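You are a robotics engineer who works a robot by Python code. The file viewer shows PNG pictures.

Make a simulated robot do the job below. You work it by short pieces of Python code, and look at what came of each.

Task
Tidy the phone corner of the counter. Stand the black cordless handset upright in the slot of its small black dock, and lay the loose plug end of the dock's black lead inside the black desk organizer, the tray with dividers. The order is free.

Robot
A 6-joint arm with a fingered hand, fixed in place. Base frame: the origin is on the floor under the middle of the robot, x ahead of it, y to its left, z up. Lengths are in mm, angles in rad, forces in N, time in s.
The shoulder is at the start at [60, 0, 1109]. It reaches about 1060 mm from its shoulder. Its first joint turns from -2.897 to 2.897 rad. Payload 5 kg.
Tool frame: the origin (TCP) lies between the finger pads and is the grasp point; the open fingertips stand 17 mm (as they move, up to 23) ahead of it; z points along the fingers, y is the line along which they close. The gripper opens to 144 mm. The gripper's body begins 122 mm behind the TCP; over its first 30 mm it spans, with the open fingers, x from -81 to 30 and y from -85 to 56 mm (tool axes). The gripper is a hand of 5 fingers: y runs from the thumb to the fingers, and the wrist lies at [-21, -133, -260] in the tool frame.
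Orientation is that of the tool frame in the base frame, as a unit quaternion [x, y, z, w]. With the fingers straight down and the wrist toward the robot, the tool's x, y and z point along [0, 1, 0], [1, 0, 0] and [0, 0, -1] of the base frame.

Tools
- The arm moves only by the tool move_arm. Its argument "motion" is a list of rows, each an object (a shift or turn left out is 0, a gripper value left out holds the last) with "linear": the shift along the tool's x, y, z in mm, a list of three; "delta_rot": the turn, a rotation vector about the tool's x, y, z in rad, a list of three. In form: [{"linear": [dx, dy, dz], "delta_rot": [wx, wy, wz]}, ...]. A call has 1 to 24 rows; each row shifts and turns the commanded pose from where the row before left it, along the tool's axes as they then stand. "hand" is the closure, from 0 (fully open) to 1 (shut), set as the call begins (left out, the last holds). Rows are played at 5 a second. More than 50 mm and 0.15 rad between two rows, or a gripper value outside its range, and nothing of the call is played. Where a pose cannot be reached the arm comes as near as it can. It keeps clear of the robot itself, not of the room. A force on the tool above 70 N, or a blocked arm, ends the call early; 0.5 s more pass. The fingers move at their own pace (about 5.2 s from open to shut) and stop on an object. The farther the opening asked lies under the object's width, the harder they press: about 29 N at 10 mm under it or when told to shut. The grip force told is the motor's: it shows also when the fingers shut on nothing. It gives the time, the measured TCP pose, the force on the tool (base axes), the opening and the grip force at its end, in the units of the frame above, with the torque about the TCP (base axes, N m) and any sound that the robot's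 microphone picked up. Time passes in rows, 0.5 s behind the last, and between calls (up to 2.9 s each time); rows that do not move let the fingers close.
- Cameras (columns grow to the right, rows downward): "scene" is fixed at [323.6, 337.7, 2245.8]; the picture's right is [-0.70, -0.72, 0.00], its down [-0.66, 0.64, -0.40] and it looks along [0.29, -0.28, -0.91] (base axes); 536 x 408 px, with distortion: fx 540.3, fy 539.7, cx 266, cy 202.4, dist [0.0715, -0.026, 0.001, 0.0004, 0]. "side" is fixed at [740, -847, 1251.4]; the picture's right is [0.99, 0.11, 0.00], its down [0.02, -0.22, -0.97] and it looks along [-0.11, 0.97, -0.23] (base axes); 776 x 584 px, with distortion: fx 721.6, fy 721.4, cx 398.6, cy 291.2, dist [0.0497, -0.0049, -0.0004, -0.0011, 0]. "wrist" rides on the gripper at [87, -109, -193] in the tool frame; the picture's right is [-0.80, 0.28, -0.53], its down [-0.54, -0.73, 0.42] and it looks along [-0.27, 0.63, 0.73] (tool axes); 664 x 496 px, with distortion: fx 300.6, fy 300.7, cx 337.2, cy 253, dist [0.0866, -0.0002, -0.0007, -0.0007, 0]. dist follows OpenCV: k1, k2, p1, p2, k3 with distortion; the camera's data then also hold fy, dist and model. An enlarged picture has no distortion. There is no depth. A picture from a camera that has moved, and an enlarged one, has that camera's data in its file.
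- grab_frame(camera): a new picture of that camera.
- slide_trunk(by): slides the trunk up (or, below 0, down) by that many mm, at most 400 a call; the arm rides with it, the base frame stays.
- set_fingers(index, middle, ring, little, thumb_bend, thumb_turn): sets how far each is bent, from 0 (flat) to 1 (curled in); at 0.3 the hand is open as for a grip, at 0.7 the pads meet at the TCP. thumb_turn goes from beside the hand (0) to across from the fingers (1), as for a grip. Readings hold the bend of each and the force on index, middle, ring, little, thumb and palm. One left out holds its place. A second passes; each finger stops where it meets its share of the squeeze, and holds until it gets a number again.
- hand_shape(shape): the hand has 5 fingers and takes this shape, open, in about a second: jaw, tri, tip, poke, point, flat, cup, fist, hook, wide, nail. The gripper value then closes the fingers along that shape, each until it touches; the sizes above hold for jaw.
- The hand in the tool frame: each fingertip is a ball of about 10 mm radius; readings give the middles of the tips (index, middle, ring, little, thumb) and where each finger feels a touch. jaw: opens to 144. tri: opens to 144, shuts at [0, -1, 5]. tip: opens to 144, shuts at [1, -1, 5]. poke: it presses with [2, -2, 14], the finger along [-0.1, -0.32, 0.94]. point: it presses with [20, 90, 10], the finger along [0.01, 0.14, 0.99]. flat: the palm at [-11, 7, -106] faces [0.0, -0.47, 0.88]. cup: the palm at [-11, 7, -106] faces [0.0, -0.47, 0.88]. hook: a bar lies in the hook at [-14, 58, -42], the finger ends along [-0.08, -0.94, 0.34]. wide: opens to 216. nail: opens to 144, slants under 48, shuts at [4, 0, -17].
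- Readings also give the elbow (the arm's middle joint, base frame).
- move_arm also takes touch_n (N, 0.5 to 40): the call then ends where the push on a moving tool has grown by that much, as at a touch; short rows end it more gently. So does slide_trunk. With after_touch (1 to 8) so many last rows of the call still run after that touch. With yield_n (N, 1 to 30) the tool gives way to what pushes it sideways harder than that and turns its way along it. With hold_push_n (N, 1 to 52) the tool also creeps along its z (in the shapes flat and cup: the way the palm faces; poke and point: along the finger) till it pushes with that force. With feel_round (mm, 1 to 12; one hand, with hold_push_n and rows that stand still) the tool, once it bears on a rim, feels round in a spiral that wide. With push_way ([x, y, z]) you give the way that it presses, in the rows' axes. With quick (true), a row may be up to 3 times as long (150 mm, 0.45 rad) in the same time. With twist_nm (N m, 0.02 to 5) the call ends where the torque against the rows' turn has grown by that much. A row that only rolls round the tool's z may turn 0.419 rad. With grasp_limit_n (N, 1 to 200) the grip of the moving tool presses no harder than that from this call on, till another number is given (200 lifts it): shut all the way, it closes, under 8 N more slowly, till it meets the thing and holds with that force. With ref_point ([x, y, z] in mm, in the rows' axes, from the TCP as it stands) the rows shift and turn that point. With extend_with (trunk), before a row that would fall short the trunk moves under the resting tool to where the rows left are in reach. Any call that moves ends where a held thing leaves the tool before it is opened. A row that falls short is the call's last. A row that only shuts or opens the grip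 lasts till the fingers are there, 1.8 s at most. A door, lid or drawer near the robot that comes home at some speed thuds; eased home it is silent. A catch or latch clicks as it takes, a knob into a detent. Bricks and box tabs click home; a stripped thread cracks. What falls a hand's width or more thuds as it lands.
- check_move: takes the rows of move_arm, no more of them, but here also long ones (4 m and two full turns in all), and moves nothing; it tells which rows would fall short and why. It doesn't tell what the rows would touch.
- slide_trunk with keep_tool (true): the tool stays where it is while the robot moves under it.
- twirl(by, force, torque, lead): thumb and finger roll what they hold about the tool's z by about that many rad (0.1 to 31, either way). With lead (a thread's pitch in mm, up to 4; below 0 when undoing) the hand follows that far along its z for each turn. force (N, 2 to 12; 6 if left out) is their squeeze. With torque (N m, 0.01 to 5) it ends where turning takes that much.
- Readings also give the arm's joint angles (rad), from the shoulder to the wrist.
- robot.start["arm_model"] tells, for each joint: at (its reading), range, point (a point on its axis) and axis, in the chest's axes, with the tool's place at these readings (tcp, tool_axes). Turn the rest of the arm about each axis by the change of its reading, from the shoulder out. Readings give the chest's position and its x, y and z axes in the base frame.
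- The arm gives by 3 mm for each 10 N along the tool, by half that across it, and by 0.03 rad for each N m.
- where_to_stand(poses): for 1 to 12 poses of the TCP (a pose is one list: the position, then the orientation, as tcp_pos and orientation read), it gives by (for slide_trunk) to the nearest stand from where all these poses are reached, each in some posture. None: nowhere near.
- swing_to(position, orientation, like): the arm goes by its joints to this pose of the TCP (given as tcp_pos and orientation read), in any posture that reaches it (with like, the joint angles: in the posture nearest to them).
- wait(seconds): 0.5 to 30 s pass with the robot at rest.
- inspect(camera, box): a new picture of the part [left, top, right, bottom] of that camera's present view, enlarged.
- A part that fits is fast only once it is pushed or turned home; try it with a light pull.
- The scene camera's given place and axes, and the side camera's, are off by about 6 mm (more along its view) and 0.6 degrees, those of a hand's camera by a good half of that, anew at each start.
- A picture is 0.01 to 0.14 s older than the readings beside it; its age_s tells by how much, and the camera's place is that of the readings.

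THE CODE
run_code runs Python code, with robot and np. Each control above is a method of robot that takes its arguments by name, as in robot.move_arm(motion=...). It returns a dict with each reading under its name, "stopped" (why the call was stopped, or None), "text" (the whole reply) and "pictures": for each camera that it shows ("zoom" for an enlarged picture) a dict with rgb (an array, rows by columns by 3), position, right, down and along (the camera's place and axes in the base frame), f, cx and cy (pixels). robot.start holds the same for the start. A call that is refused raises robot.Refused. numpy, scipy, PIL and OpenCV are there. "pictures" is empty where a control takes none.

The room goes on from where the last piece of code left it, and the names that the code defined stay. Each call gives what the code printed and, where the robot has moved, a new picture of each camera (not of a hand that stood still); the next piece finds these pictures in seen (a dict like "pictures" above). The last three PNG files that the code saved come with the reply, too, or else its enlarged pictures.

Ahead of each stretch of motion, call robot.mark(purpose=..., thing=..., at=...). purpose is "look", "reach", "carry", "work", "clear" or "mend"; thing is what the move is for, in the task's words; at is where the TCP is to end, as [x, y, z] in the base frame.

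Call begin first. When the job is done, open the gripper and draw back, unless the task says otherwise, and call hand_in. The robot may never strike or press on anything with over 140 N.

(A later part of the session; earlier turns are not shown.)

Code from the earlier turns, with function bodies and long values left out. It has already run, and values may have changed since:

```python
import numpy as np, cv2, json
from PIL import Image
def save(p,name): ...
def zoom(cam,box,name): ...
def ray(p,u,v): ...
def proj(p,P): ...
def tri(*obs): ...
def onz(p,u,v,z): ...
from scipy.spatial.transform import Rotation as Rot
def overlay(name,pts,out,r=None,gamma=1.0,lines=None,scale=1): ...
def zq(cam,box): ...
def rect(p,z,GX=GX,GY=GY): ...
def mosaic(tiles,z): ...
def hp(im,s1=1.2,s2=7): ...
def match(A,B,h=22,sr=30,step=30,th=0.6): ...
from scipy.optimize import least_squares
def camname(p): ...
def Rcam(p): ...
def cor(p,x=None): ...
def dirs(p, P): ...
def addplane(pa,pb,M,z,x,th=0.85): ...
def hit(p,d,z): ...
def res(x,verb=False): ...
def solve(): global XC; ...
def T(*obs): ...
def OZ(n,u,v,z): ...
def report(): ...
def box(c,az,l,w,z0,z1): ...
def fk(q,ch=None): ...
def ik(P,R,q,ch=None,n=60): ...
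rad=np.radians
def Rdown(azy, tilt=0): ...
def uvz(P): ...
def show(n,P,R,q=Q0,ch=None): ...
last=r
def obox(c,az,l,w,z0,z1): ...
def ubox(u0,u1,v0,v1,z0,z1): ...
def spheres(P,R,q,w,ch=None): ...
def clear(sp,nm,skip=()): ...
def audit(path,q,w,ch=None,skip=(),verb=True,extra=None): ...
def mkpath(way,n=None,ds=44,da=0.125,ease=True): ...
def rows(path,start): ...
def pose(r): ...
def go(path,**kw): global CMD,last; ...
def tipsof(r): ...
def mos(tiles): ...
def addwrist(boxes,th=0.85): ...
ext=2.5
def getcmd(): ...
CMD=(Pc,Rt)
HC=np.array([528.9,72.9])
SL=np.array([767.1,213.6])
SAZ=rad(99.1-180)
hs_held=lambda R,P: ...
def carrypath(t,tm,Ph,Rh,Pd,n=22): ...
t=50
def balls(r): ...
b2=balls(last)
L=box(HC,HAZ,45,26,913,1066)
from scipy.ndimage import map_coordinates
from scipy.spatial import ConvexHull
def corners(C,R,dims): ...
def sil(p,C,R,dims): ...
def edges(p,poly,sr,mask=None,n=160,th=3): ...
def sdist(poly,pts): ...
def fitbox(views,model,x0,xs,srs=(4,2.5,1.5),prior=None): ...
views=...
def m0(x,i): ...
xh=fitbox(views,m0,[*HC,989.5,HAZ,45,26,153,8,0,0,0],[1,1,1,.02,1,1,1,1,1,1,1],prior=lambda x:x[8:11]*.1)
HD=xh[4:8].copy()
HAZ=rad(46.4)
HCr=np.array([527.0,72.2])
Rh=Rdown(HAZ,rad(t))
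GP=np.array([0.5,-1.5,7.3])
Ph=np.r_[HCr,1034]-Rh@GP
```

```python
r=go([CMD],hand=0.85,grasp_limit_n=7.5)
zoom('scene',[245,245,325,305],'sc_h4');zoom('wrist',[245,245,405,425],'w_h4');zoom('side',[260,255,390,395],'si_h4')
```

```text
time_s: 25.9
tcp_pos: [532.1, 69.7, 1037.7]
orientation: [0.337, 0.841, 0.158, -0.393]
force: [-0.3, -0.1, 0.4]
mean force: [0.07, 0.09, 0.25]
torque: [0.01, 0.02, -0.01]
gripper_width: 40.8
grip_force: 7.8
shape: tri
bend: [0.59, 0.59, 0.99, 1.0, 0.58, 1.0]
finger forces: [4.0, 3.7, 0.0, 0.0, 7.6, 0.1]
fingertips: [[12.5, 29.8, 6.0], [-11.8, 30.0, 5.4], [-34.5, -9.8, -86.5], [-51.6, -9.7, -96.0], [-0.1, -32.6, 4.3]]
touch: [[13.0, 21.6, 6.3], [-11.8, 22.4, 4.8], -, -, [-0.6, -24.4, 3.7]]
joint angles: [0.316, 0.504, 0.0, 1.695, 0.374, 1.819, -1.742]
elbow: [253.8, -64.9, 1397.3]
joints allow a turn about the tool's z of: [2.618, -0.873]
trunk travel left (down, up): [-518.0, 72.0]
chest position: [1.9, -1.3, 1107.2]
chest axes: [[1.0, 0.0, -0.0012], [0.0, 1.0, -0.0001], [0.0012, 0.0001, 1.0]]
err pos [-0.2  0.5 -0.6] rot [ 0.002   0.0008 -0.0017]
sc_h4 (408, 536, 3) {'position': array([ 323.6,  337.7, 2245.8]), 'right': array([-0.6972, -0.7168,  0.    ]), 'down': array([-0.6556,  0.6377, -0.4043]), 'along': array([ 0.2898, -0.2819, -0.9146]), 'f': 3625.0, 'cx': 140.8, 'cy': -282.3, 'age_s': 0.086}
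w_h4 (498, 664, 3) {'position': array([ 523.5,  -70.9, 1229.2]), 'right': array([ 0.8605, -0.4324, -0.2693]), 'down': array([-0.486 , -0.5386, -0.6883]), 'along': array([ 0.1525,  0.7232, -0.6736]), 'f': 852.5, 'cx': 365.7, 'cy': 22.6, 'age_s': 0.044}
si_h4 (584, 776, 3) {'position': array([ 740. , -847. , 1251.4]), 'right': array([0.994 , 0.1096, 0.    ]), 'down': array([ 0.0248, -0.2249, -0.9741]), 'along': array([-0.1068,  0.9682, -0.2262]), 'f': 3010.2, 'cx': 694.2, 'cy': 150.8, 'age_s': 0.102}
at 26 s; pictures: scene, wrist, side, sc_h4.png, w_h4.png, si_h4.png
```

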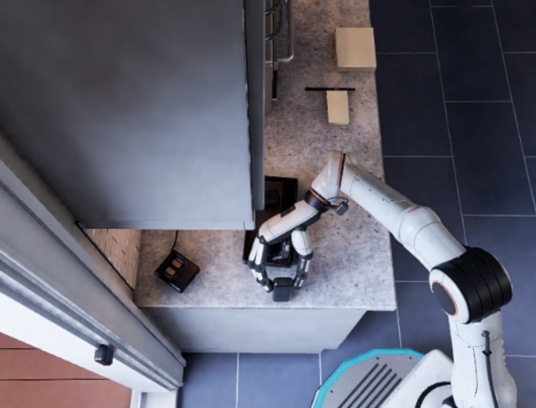

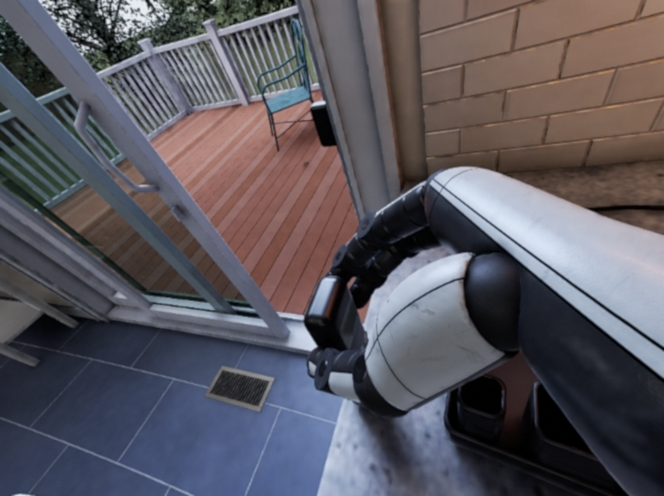

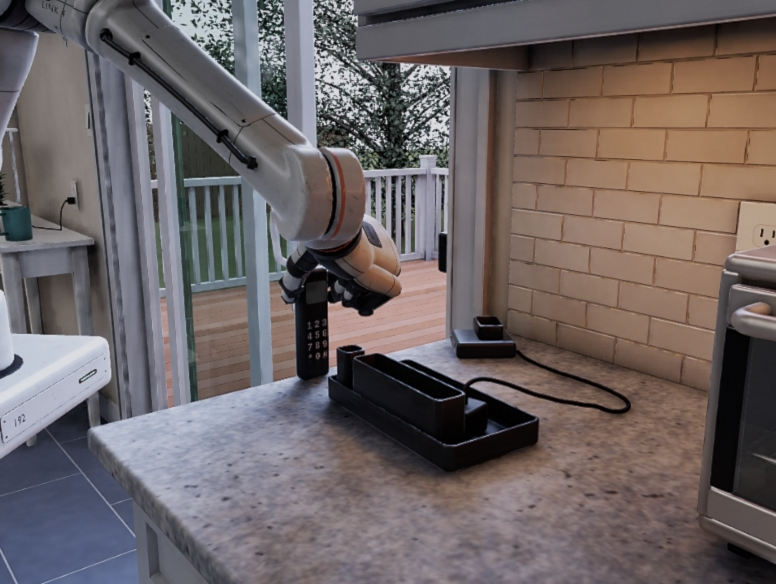

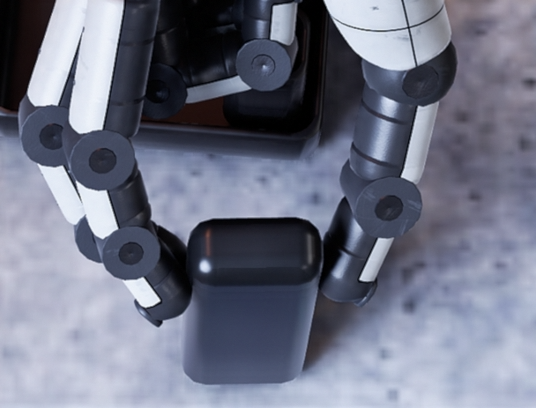

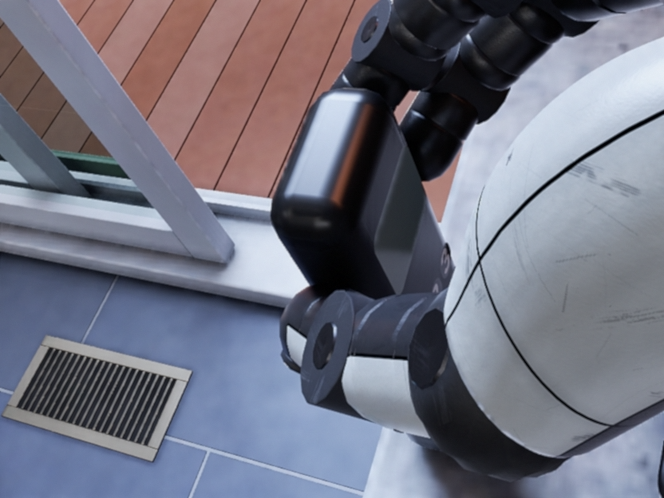

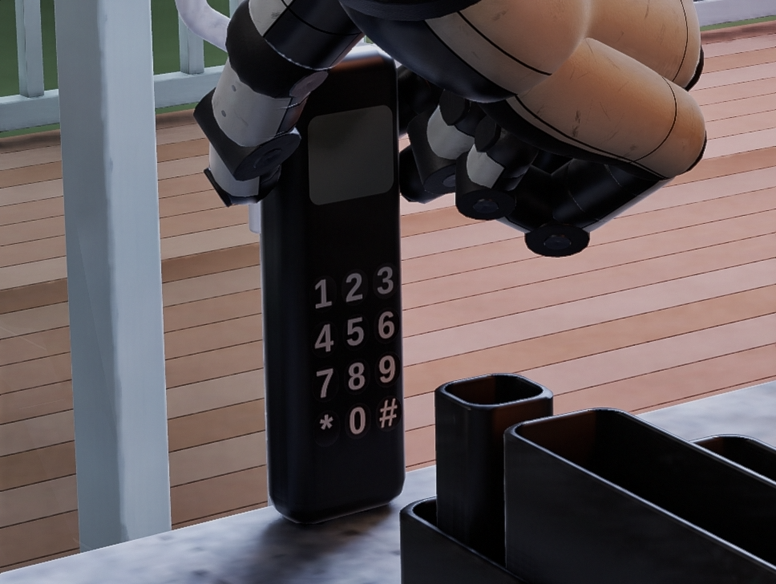

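```python
grip_read=last
zoom('scene',[146,246,206,296],'sc_dock4');zoom('side',[445,305,525,365],'si_dock4')
def rrect(c,az,l,w,r,z):
    a=np.array([np.cos(az),np.sin(az)]);b=np.array([-a[1],a[0]]);o=[]
    for k,(i,j) in enumerate([(1,1),(-1,1),(-1,-1),(1,-1)]):
        for th in np.linspace(k*np.pi/2,(k+1)*np.pi/2,7):
            o.append(np.r_[c+a*(i*(l/2-r)+r*np.cos(th))+b*(j*(w/2-r)+r*np.sin(th)),z])
    return np.array(o+o[:1])
gx=np.arange(700,820,.125);gy=np.arange(155,270,.125)
im,_=rect(cor('sc_dock4'),961,gx,gy);im=(255*(im/255.)**.5).astype(np.uint8)
for LL in(rrect(SL,SAZ,56,38,9,961),rrect(SL,SAZ,44,23.6,7.5,961)):
    cv2.polylines(im,[((LL[:,:2]-[700,155])*8*16).astype(np.int32)],True,(0,255,0),1,cv2.LINE_AA,4)
Image.fromarray(im[::-1]).save('a.png')
overlay(cor('si_dock4'),None,'b.png',None,.55,[rrect(SL,SAZ,56,38,9,961),rrect(SL,SAZ,44,23.6,7.5,961),rrect(SL,SAZ,56,38,9,938)])
```

```text
sc_dock4 (408, 536, 3) {'position': array([ 323.6,  337.7, 2245.8]), 'right': array([-0.6972, -0.7168,  0.    ]), 'down': array([-0.6556,  0.6377, -0.4043]), 'along': array([ 0.2898, -0.2819, -0.9146]), 'f': 4419.0, 'cx': 1001.4, 'cy': -355.5, 'age_s': 0.086}
si_dock4 (584, 776, 3) {'position': array([ 740. , -847. , 1251.4]), 'right': array([0.994 , 0.1096, 0.    ]), 'down': array([ 0.0248, -0.2249, -0.9741]), 'along': array([-0.1068,  0.9682, -0.2262]), 'f': 7009.7, 'cx': -450.7, 'cy': -133.7, 'age_s': 0.102}
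at 26 s; pictures: si_dock4.png, a.png, b.png
```

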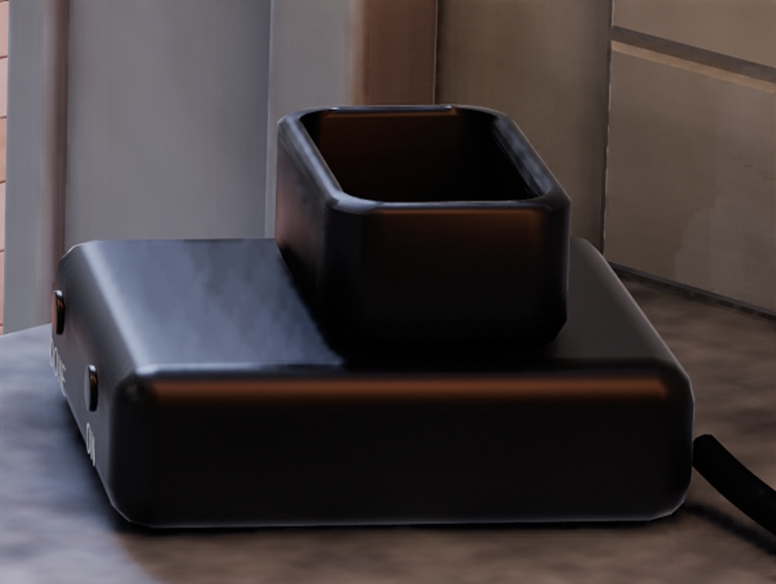

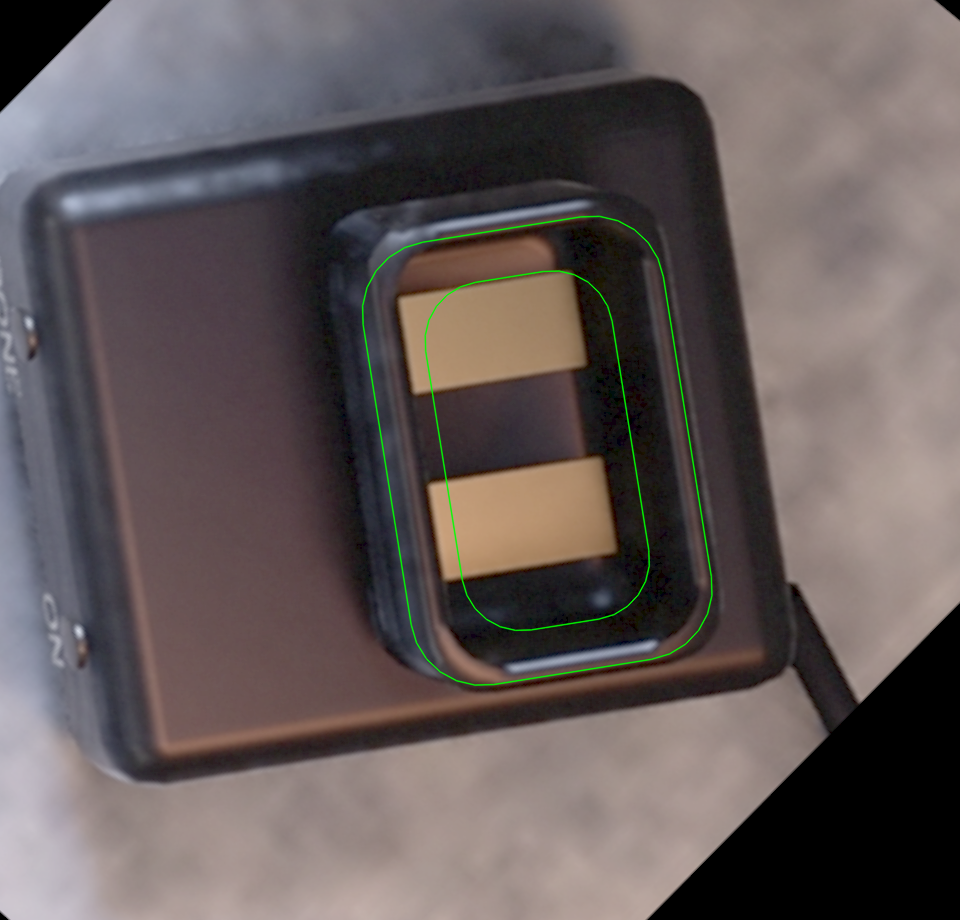

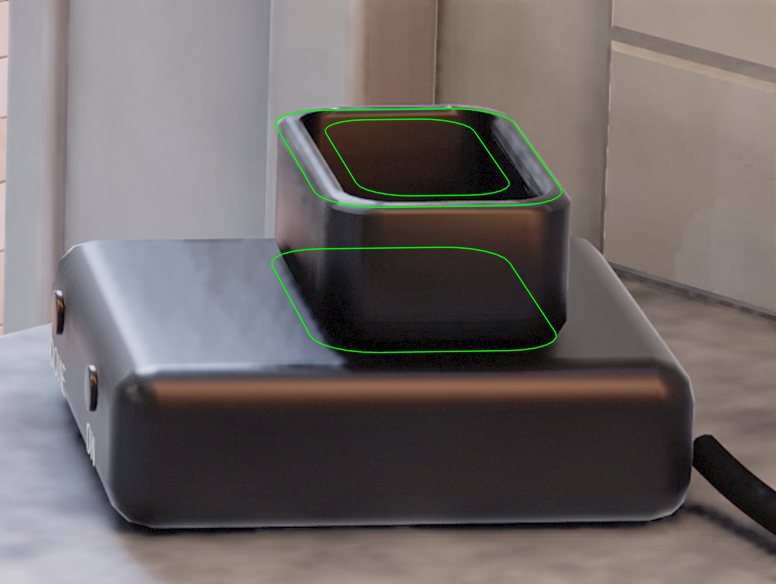

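```python
SL=np.array([767.6,214.5]);SLr=SL+[-1,-1.5]
Rd=Rdown(SAZ,rad(t));Pd=np.r_[SLr,1034+61]-Rd@GP
pc=carrypath(t,21,Ph,Rh,Pd,n=24)
q=audit(pc,last['joint angles'],44,verb=False,skip=('handset','counter'),extra=hs_held(Rh,Ph))
c1=robot.check_move(motion=rows(pc,CMD))['text'];print(c1,max(np.linalg.norm(r['delta_rot']) for r in rows(pc,CMD)))
if c1.startswith('every row'):
    robot.mark(purpose='carry',thing='cordless handset',at=(Pd-[0,0,37]).round().tolist())
    r=go(pc,hand=0.85,grasp_limit_n=14)
    zoom('side',[410,180,570,365],'si_h5');zoom('scene',[135,225,225,300],'sc_h5');zoom('wrist',[245,245,405,425],'w_h5')
```

```text
{'cab': (56, 'wr', 13), 'wall': (63, 'f2', 23), 'tray': (61, 'held', 9), 'tbox': (62, 'h10', 0), 'cup': (48, 'h12', 0), 'dock': (37, 'held', 23), 'slot': (12, 'held', 23)}
every row is in reach
fingertips at the last pose, as now bent (base frame): [[778.0, 184.0, 1105.0], [762.0, 180.0, 1087.0], [672.0, 206.0, 1129.0], [655.0, 204.0, 1122.0], [759.0, 244.0, 1097.0]] 0.14116831549607722
time_s: 32.1
tcp_pos: [761.3, 210.6, 1098.0]
orientation: [0.903, 0.072, 0.422, -0.033]
force: [0.0, 0.2, -0.8]
torque: [-0.02, -0.01, 0.0]
gripper_width: 39.2
grip_force: 14.0
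shape: tri
bend: [0.59, 0.6, 1.0, 1.0, 0.58, 1.0]
finger forces: [7.1, 6.9, 0.0, 0.0, 13.9, 0.1]
fingertips: [[12.5, 29.8, 6.0], [-12.3, 29.3, 6.8], [-35.0, -5.9, -93.3], [-51.9, -7.4, -99.4], [-0.1, -32.6, 4.3]]
touch: [[12.0, 21.2, 6.3], [-11.9, 22.0, 6.7], -, -, [-0.3, -25.1, 3.9]]
joint angles: [-0.581, 0.428, 0.0, 1.648, -1.545, 1.203, 2.644]
elbow: [213.2, 98.6, 1414.2]
joints allow a turn about the tool's z of: [1.745, -1.222]
trunk travel left (down, up): [-518.0, 72.0]
chest position: [1.4, 1.6, 1108.9]
chest axes: [[1.0, 0.0, -0.0012], [0.0, 1.0, -0.0012], [0.0012, 0.0012, 1.0]]
err pos [ 0.3  0.  -1.3] rot [-0.0009 -0.0018 -0.0002]
si_h5 (584, 776, 3) {'position': array([ 740. , -847. , 1251.4]), 'right': array([0.994 , 0.1096, 0.    ]), 'down': array([ 0.0248, -0.2249, -0.9741]), 'along': array([-0.1068,  0.9682, -0.2262]), 'f': 2277.5, 'cx': 99.9, 'cy': 350.5, 'age_s': 0.057}
sc_h5 (408, 536, 3) {'position': array([ 323.6,  337.7, 2245.8]), 'right': array([-0.6972, -0.7168,  0.    ]), 'down': array([-0.6556,  0.6377, -0.4043]), 'along': array([ 0.2898, -0.2819, -0.9146]), 'f': 2947.6, 'cx': 735.3, 'cy': -123.0, 'age_s': 0.107}
w_h5 (498, 664, 3) {'position': array([ 653.8,  304.5, 1289.3]), 'right': array([-0.8638, -0.4273, -0.2671]), 'down': array([-0.1388,  0.7113, -0.689 ]), 'along': array([ 0.4844, -0.5581, -0.6737]), 'f': 852.5, 'cx': 365.7, 'cy': 22.6, 'age_s': 0.031}
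at 32 s; pictures: scene, wrist, side, si_h5.png, sc_h5.png, w_h5.png
```

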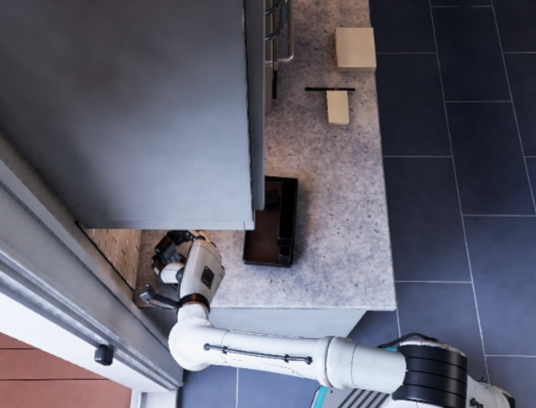

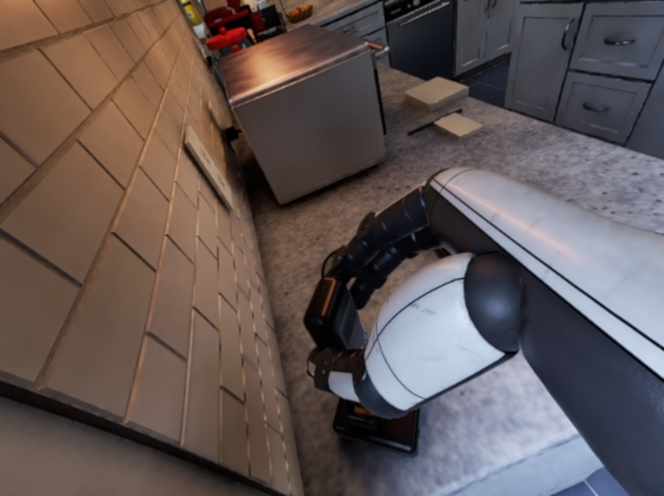

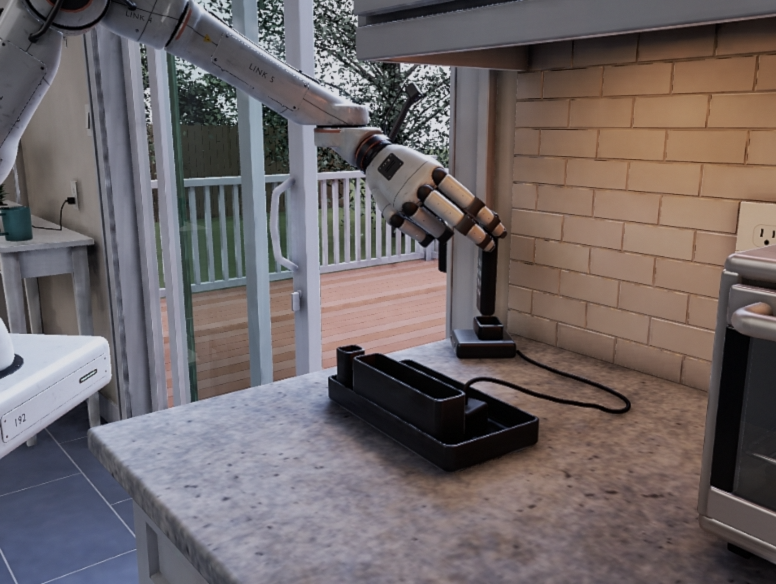

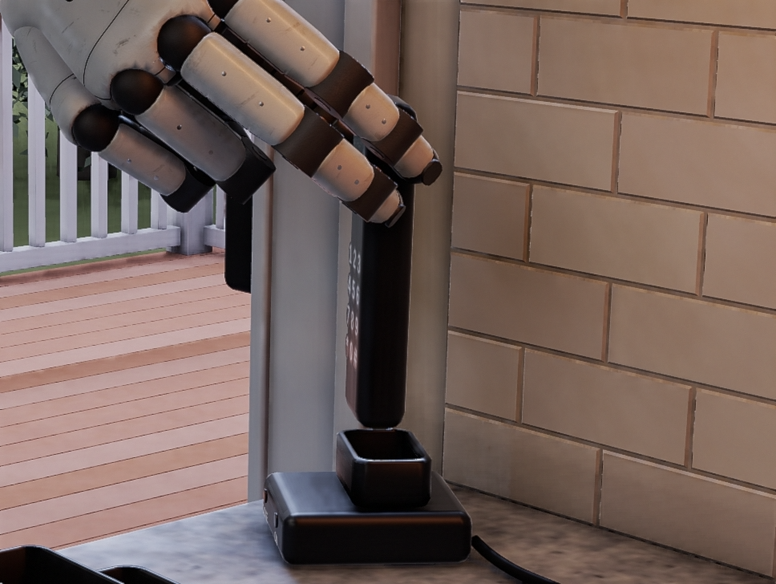

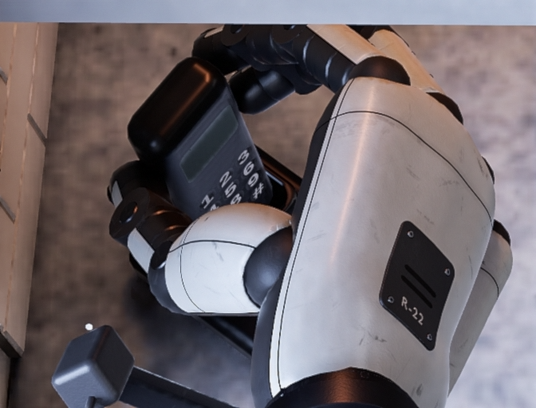

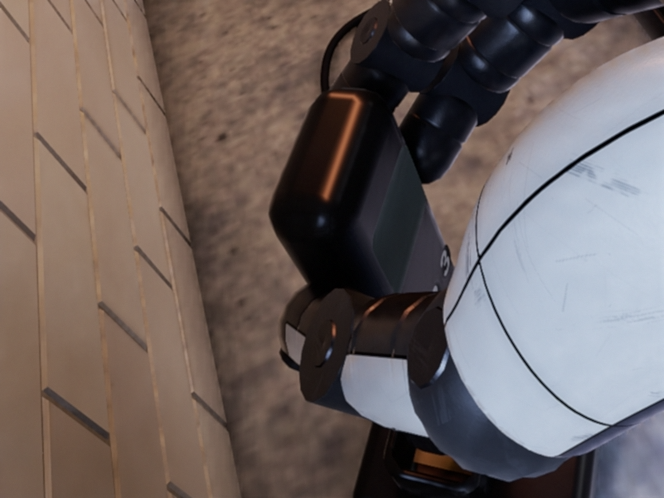

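```python
zoom('side',[445,240,535,345],'si_h6');zoom('scene',[150,228,198,272],'sc_h6');zoom('wrist',[320,380,440,470],'w_h6')
Cn=np.r_[SL,989.35+60.5];Rn=Rot.from_euler('z',SAZ).as_matrix()
def drawsil(n,C,R,out,gamma=.55,scale=1,lines=None,pts=None):
    p=cor(n);overlay(p,pts,out,None,gamma,lines,scale);im=np.array(Image.open(out))
    cv2.polylines(im,[(((sil(p,C,R,HD)+.5)*scale-.5)*16).astype(np.int32)],True,(255,255,0),1,cv2.LINE_AA,4);Image.fromarray(im).save(out)
R00=Rot.from_euler('z',xh[3]).as_matrix()
def onface(u,v,off=0.8):
    o,d=ray(cor('si_hand'),u,v);o=R00.T@(o-xh[:3]);d=R00.T@d;return o+d*(-HD[1]/2-off-o[1])/d[1]
KEY={k:onface(*q) for k,q in {'1':(324,293),'2':(355,287),'3':(386,280),'4':(324,338),'5':(356,331),'6':(387,325),'8':(357,376),'9':(388,369),'0':(358,420),'#':(389,413)}.items()}
print({k:v.round(1).tolist() for k,v in KEY.items()})
KP=np.array(list(KEY.values()))
RIM=[rrect(SL,SAZ,57,38,9,961)]
drawsil('si_h6',Cn,Rn,'a.png',lines=RIM);drawsil('sc_h6',Cn,Rn,'b.png',scale=2,pts=Cn+KP@Rn.T);drawsil('w_h6',Cn,Rn,'c.png',lines=RIM)
```

```text
si_h6 (584, 776, 3) {'position': array([ 740. , -847. , 1251.4]), 'right': array([0.994 , 0.1096, 0.    ]), 'down': array([ 0.0248, -0.2249, -0.9741]), 'along': array([-0.1068,  0.9682, -0.2262]), 'f': 4012.9, 'cx': -119.9, 'cy': 284.5, 'age_s': 0.057}
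sc_h6 (408, 536, 3) {'position': array([ 323.6,  337.7, 2245.8]), 'right': array([-0.6972, -0.7168,  0.    ]), 'down': array([-0.6556,  0.6377, -0.4043]), 'along': array([ 0.2898, -0.2819, -0.9146]), 'f': 5012.5, 'cx': 1118.7, 'cy': -236.5, 'age_s': 0.107}
w_h6 (498, 664, 3) {'position': array([ 653.8,  304.5, 1289.3]), 'right': array([-0.8638, -0.4273, -0.2671]), 'down': array([-0.1388,  0.7113, -0.689 ]), 'along': array([ 0.4844, -0.5581, -0.6737]), 'f': 1700.5, 'cx': 95.5, 'cy': -691.9, 'age_s': 0.031}
{'1': [-11.6, -12.6, 2.2], '2': [0.2, -12.6, 2.0], '3': [12.2, -12.6, 2.1], '4': [-12.1, -12.6, -12.6], '5': [0.2, -12.6, -12.7], '6': [12.2, -12.6, -13.0], '8': [0.1, -12.6, -27.8], '9': [12.2, -12.6, -27.8], '0': [0.1, -12.6, -42.6], '#': [12.2, -12.6, -42.8]}
at 32 s; pictures: a.png, b.png, c.png
```

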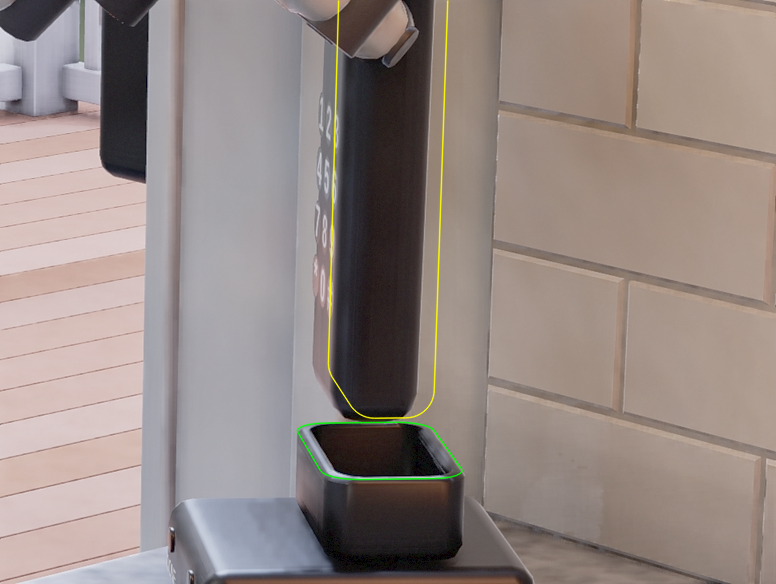

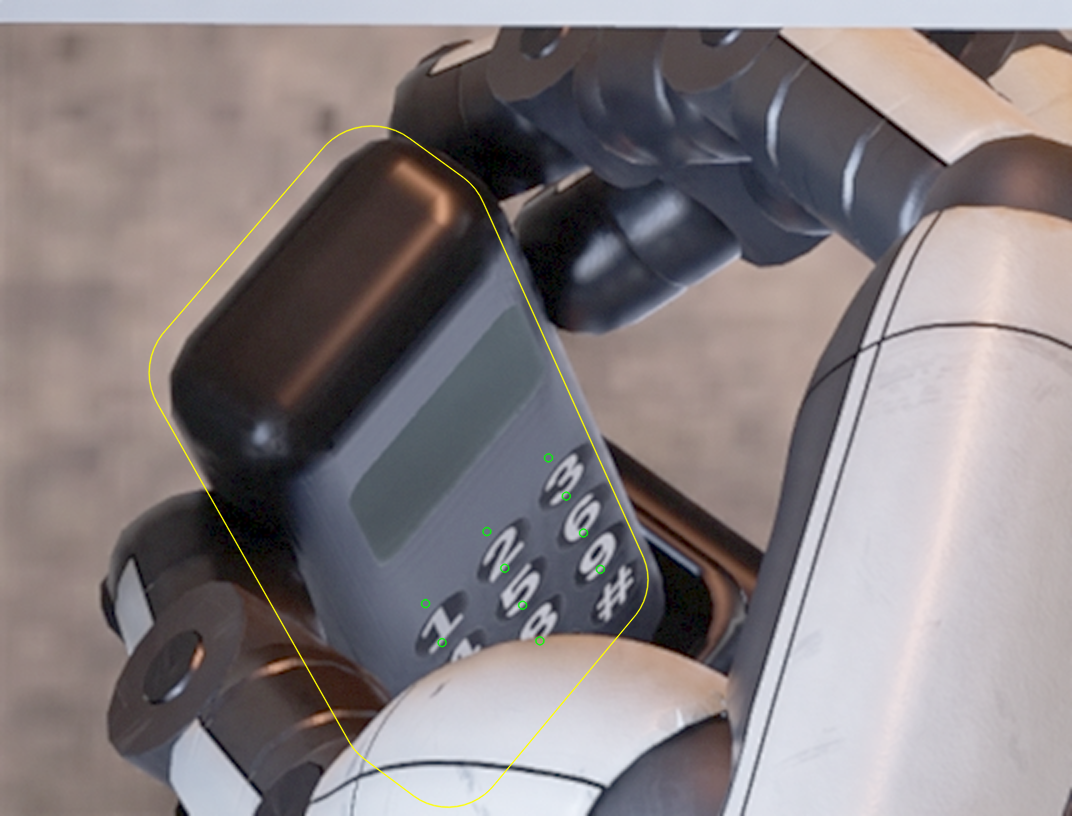

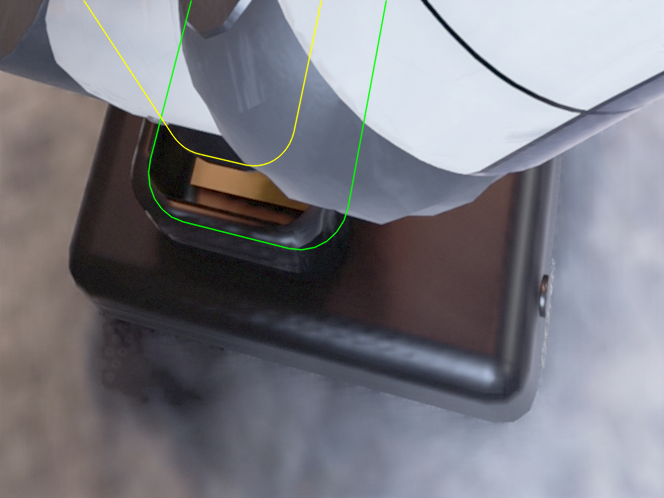

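```python
P0=CMD[0].copy()
r=go([(P0+[2.6,-.2,-2.5],Rd),(P0+[4.1,-.3,-7],Rd)])
zoom('side',[445,240,535,345],'si_h7');zoom('scene',[150,228,198,272],'sc_h7')
Cn=np.r_[SL,989.35+60.5+last['tcp_pos'][2]-1098]
drawsil('si_h7',Cn,Rn,'a.png',lines=RIM);drawsil('sc_h7',Cn,Rn,'b.png',scale=2,pts=Cn+KP@Rn.T)
```

```text
time_s: 33.0
tcp_pos: [764.9, 209.2, 1092.9]
orientation: [0.903, 0.072, 0.422, -0.033]
force: [-0.7, -0.4, -0.1]
torque: [-0.01, 0.04, 0.03]
gripper_width: 39.1
grip_force: 13.9
shape: tri
bend: [0.59, 0.6, 1.0, 1.0, 0.58, 1.0]
finger forces: [7.1, 7.0, 0.1, 0.0, 13.8, 0.0]
fingertips: [[12.5, 29.8, 6.0], [-12.3, 29.3, 6.8], [-35.0, -5.9, -93.3], [-51.9, -7.4, -99.4], [-0.1, -32.6, 4.3]]
touch: [[12.6, 20.6, 5.6], [-12.5, 20.1, 5.6], -, -, [-0.4, -25.8, 3.8]]
joint angles: [-0.576, 0.44, 0.0, 1.644, -1.55, 1.192, 2.655]
elbow: [215.3, 103.2, 1414.4]
joints allow a turn about the tool's z of: [1.745, -1.222]
trunk travel left (down, up): [-518.0, 72.0]
chest position: [1.4, 1.7, 1108.9]
chest axes: [[1.0, 0.0, -0.0012], [0.0, 1.0, -0.0012], [0.0012, 0.0012, 1.0]]
err pos [-0.2 -1.1  0.6] rot [-0.0009 -0.0018 -0.0002]
si_h7 (584, 776, 3) {'position': array([ 740. , -847. , 1251.4]), 'right': array([0.994 , 0.1096, 0.    ]), 'down': array([ 0.0248, -0.2249, -0.9741]), 'along': array([-0.1068,  0.9682, -0.2262]), 'f': 4012.9, 'cx': -119.9, 'cy': 284.5, 'age_s': 0.087}
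sc_h7 (408, 536, 3) {'position': array([ 323.6,  337.7, 2245.8]), 'right': array([-0.6972, -0.7168,  0.    ]), 'down': array([-0.6556,  0.6377, -0.4043]), 'along': array([ 0.2898, -0.2819, -0.9146]), 'f': 5012.5, 'cx': 1118.7, 'cy': -236.5, 'age_s': 0.071}
at 33 s; pictures: scene, wrist, side, sc_h7.png, a.png, b.png
```

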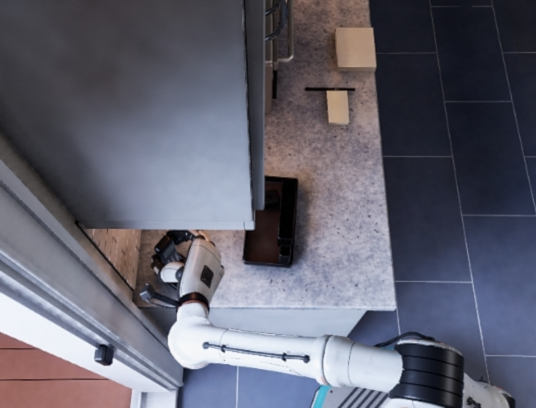

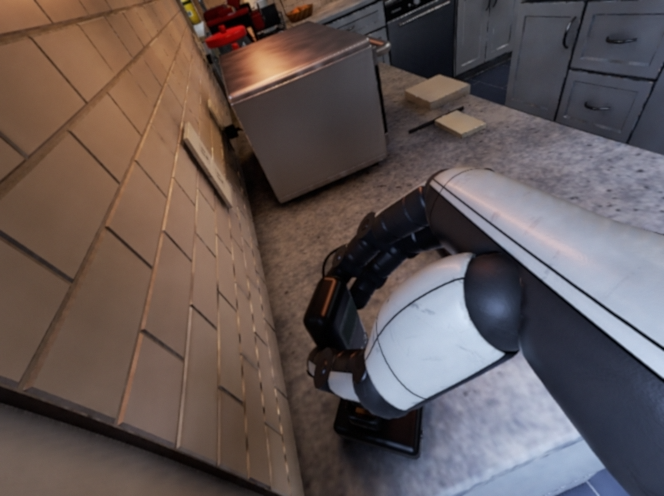

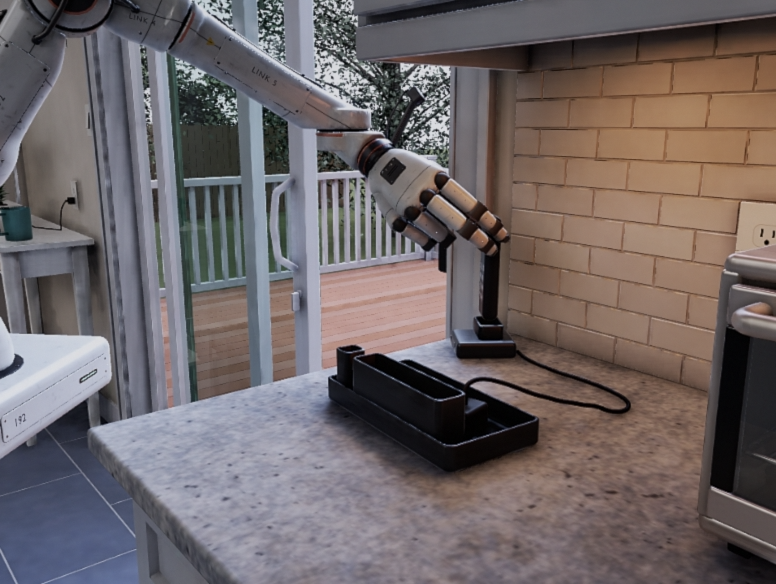

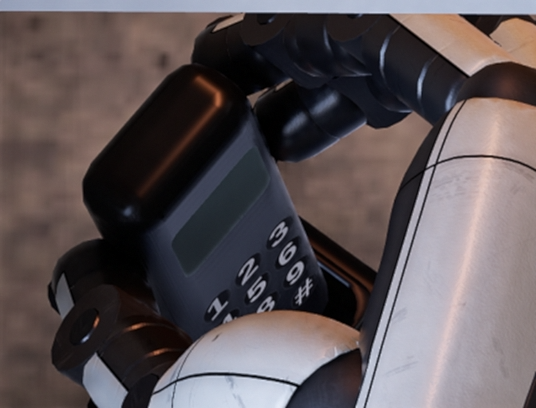

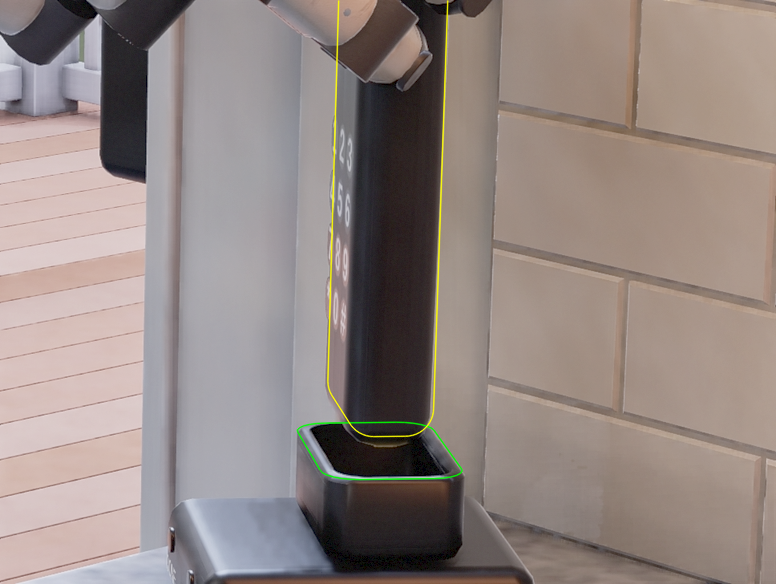

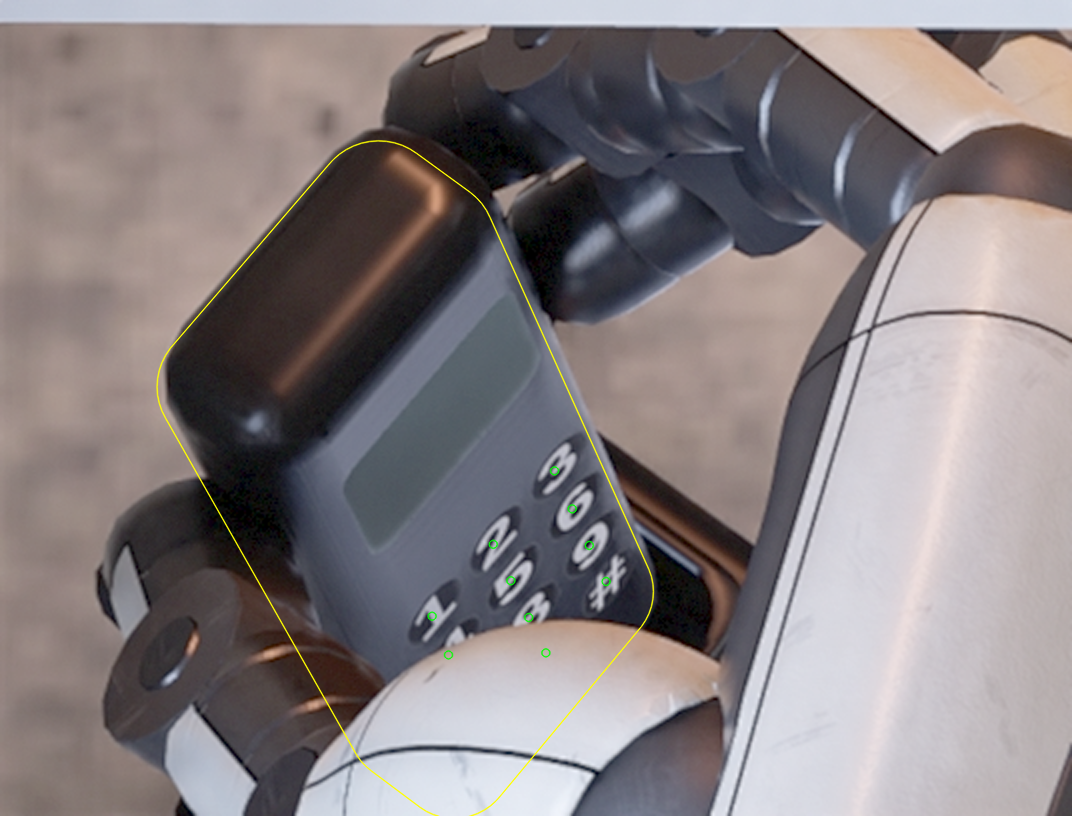

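```python
P0=CMD[0].copy()
pth=[(P0+[0,.4*min(1,d/10),-d],Rd) for d in(5,10,15,20,24,27,29,31,33,35,37)]
r=go(pth,touch_n=3.5)
zoom('side',[435,255,545,365],'si_h8');zoom('wrist',[290,330,450,450],'w_h8')
```

```text
time_s: 35.2
tcp_pos: [766.0, 210.2, 1066.8]
orientation: [0.903, 0.072, 0.422, -0.032]
force: [0.5, -0.2, 1.4]
torque: [-0.03, -0.02, 0.01]
gripper_width: 39.1
grip_force: 13.4
shape: tri
bend: [0.59, 0.6, 1.0, 1.0, 0.58, 1.0]
finger forces: [6.9, 7.2, 0.1, 0.1, 14.4, 0.0]
fingertips: [[12.5, 29.8, 6.0], [-12.3, 29.3, 6.8], [-35.0, -5.9, -93.3], [-51.9, -7.4, -99.4], [-0.1, -32.6, 4.3]]
touch: [[11.3, 21.4, 5.5], [-11.7, 20.9, 5.6], -, -, [0.9, -24.5, 3.8]]
joint angles: [-0.576, 0.473, 0.0, 1.663, -1.574, 1.173, 2.719]
elbow: [223.5, 108.4, 1407.4]
joints allow a turn about the tool's z of: [1.745, -1.222]
trunk travel left (down, up): [-518.0, 72.0]
chest position: [1.3, 1.6, 1108.9]
chest axes: [[1.0, 0.0, -0.0011], [0.0, 1.0, -0.0012], [0.0011, 0.0012, 1.0]]
stopped in row 8: the force on the tool changed by as much as was asked; the commanded pose now lies on the row's line, as far along as the tool got
err pos [ 0.9 -0.5 11.5] rot [-0.0027 -0.0019 -0.0011]
si_h8 (584, 776, 3) {'position': array([ 740. , -847. , 1251.4]), 'right': array([0.994 , 0.1096, 0.    ]), 'down': array([ 0.0248, -0.2249, -0.9741]), 'along': array([-0.1068,  0.9682, -0.2262]), 'f': 3829.4, 'cx': -96.7, 'cy': 191.8, 'age_s': 0.087}
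w_h8 (498, 664, 3) {'position': array([ 658.1,  304.3, 1258.5]), 'right': array([-0.864 , -0.4274, -0.2662]), 'down': array([-0.1389,  0.7103, -0.69  ]), 'along': array([ 0.484 , -0.5592, -0.673 ]), 'f': 1264.4, 'cx': 197.0, 'cy': -310.9, 'age_s': 0.028}
at 35 s; pictures: scene, wrist, side, si_h8.png, w_h8.png
```

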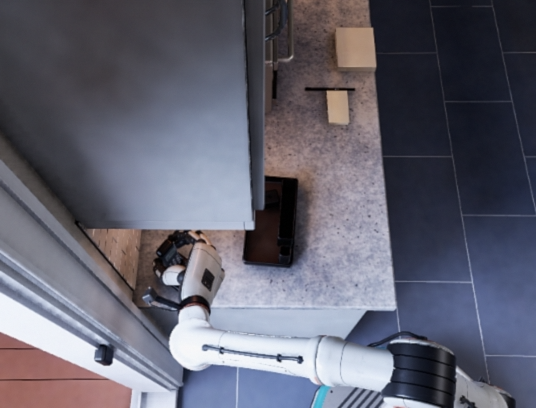

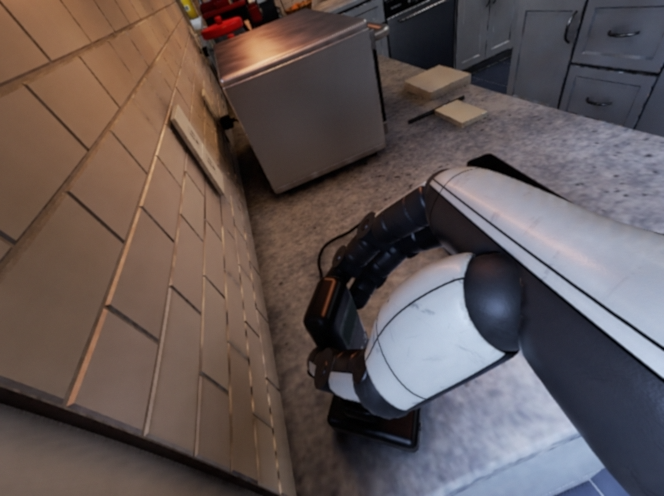

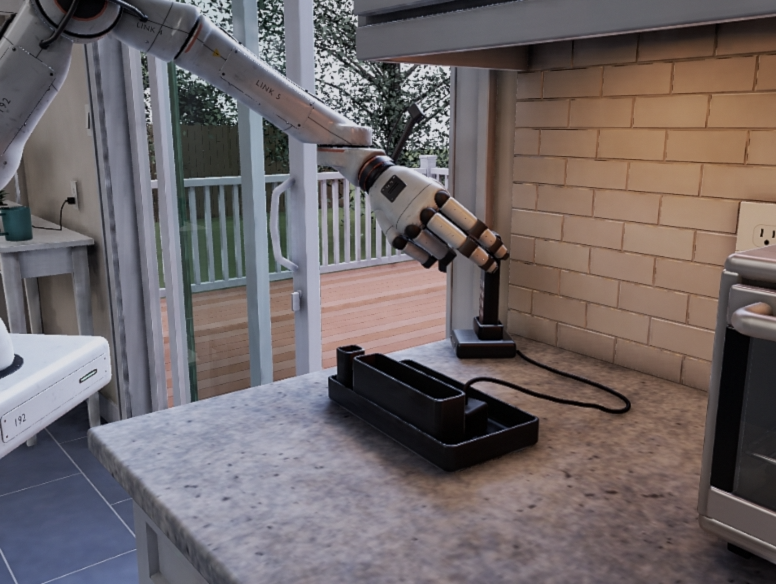

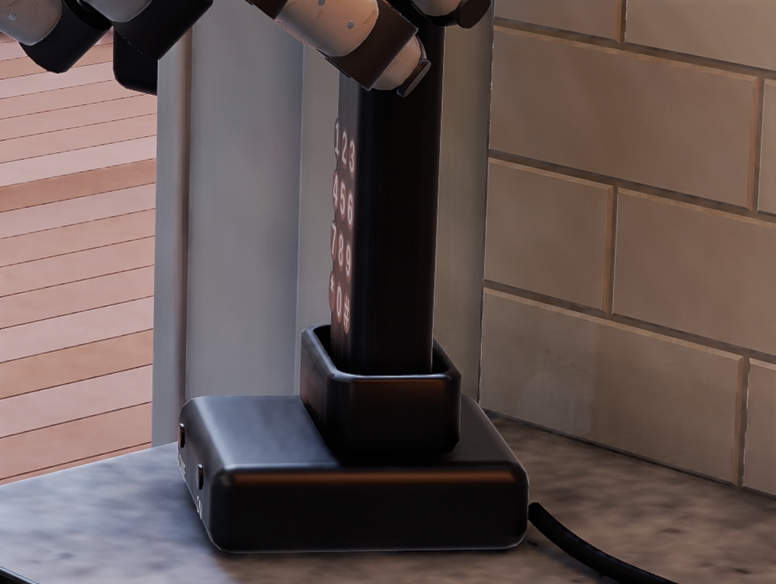

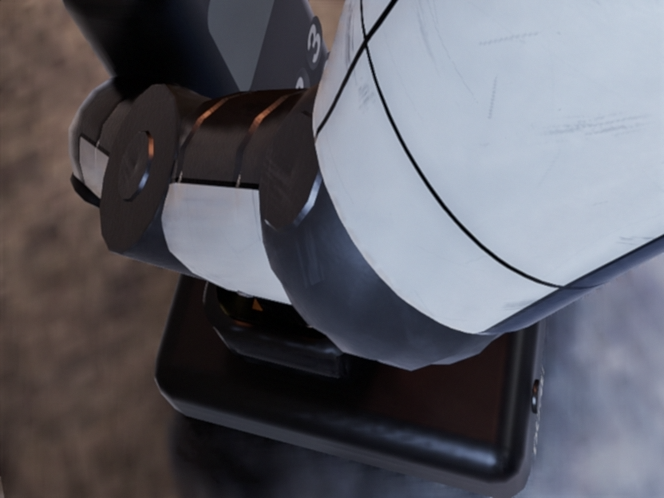

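```python
CMD=(np.array([P0[0],P0[1]+.4,last['tcp_pos'][2]]),Rd)
Pe=CMD[0]+np.array([-150,-35,70])
pw=mkpath([CMD,(CMD[0]-Rd[:,2]*30,Rd),(CMD[0]-Rd[:,2]*60,Rd),(Pe,Rd)],ds=26)
q=audit(pw,last['joint angles'],80,verb=False)
c1=robot.check_move(motion=rows(pw,CMD))['text'];print(c1)
robot.mark(purpose='clear',thing='cordless handset',at=Pe.round().tolist())
r=go([CMD],hand=0.48)
if r['gripper_width']>60 and max(r['finger forces'])<0.6 and c1.startswith('every row'):
    r=go(pw,hand=0.0)
zoom('side',[425,225,555,365],'si_f1');zoom('scene',[135,225,225,300],'sc_f1');zoom('side',[400,345,560,475],'si_f2')
```

```text
{'wall': (55, 'f2', 0), 'handset': (66, 'h10', 8)}
every row is in reach
fingertips at the last pose, as now bent (base frame): [[632.0, 149.0, 1141.0], [617.0, 147.0, 1123.0], [522.0, 167.0, 1169.0], [505.0, 166.0, 1160.0], [613.0, 209.0, 1133.0]]
time_s: 37.0
tcp_pos: [766.2, 210.1, 1066.6]
orientation: [0.903, 0.072, 0.422, -0.033]
force: [0.4, -0.9, 0.1]
mean force: [0.01, -0.13, 0.18]
torque: [-0.02, 0.02, -0.02]
gripper_width: 74.3
grip_force: 0.1
shape: tri
bend: [0.49, 0.49, 0.95, 0.97, 0.49, 1.0]
finger forces: [0.0, 0.0, 0.0, 0.0, 0.0, 0.1]
fingertips: [[13.0, 47.1, 6.1], [-12.2, 47.0, 6.8], [-34.9, -10.6, -79.0], [-52.5, -11.5, -89.0], [0.9, -49.2, 3.8]]
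joint angles: [-0.576, 0.473, 0.0, 1.663, -1.574, 1.171, 2.721]
elbow: [223.5, 108.4, 1407.4]
joints allow a turn about the tool's z of: [1.745, -1.222]
trunk travel left (down, up): [-518.0, 72.0]
chest position: [1.4, 1.6, 1108.9]
chest axes: [[1.0, 0.0, -0.0011], [0.0, 1.0, -0.0012], [0.0011, 0.0012, 1.0]]
err pos [ 1.1 -0.6 -0.2] rot [-0.0009 -0.0018 -0.0002]
time_s: 39.4
tcp_pos: [615.3, 174.2, 1137.5]
orientation: [0.903, 0.072, 0.422, -0.033]
force: [-0.1, 0.1, 0.9]
torque: [-0.02, 0.01, 0.0]
gripper_width: 144.0
grip_force: 0.0
shape: tri
bend: [0.3, 0.3, 0.95, 0.96, 0.3, 0.97]
finger forces: [0.0, 0.0, 0.1, 0.0, 0.0, 0.0]
fingertips: [[12.4, 81.9, 4.8], [-11.9, 81.9, 6.6], [-34.9, -10.6, -79.0], [-51.2, -11.8, -87.9], [0.1, -82.4, 2.5]]
joint angles: [-0.7, 0.024, 0.0, 2.075, -1.557, 1.309, 2.676]
elbow: [98.3, 29.8, 1462.0]
joints allow a turn about the tool's z of: [1.571, -1.396]
trunk travel left (down, up): [-518.0, 72.0]
chest position: [0.4, 0.8, 1108.7]
chest axes: [[1.0, 0.0, -0.0006], [0.0, 1.0, -0.001], [0.0006, 0.001, 1.0]]
err pos [ 0.2 -1.5  0.7] rot [-0.0009 -0.0018 -0.0002]
si_f1 (584, 776, 3) {'position': array([ 740. , -847. , 1251.4]), 'right': array([0.994 , 0.1096, 0.    ]), 'down': array([ 0.0248, -0.2249, -0.9741]), 'along': array([-0.1068,  0.9682, -0.2262]), 'f': 3008.5, 'cx': 7.5, 'cy': 275.8, 'age_s': 0.071}
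sc_f1 (408, 536, 3) {'position': array([ 323.6,  337.7, 2245.8]), 'right': array([-0.6972, -0.7168,  0.    ]), 'down': array([-0.6556,  0.6377, -0.4043]), 'along': array([ 0.2898, -0.2819, -0.9146]), 'f': 2947.6, 'cx': 735.3, 'cy': -123.0, 'age_s': 0.121}
si_f2 (584, 776, 3) {'position': array([ 740. , -847. , 1251.4]), 'right': array([0.994 , 0.1096, 0.    ]), 'down': array([ 0.0248, -0.2249, -0.9741]), 'along': array([-0.1068,  0.9682, -0.2262]), 'f': 3247.4, 'cx': 22.3, 'cy': -241.7, 'age_s': 0.071}
at 39 s; pictures: scene, wrist, side, si_f1.png, sc_f1.png, si_f2.png
```

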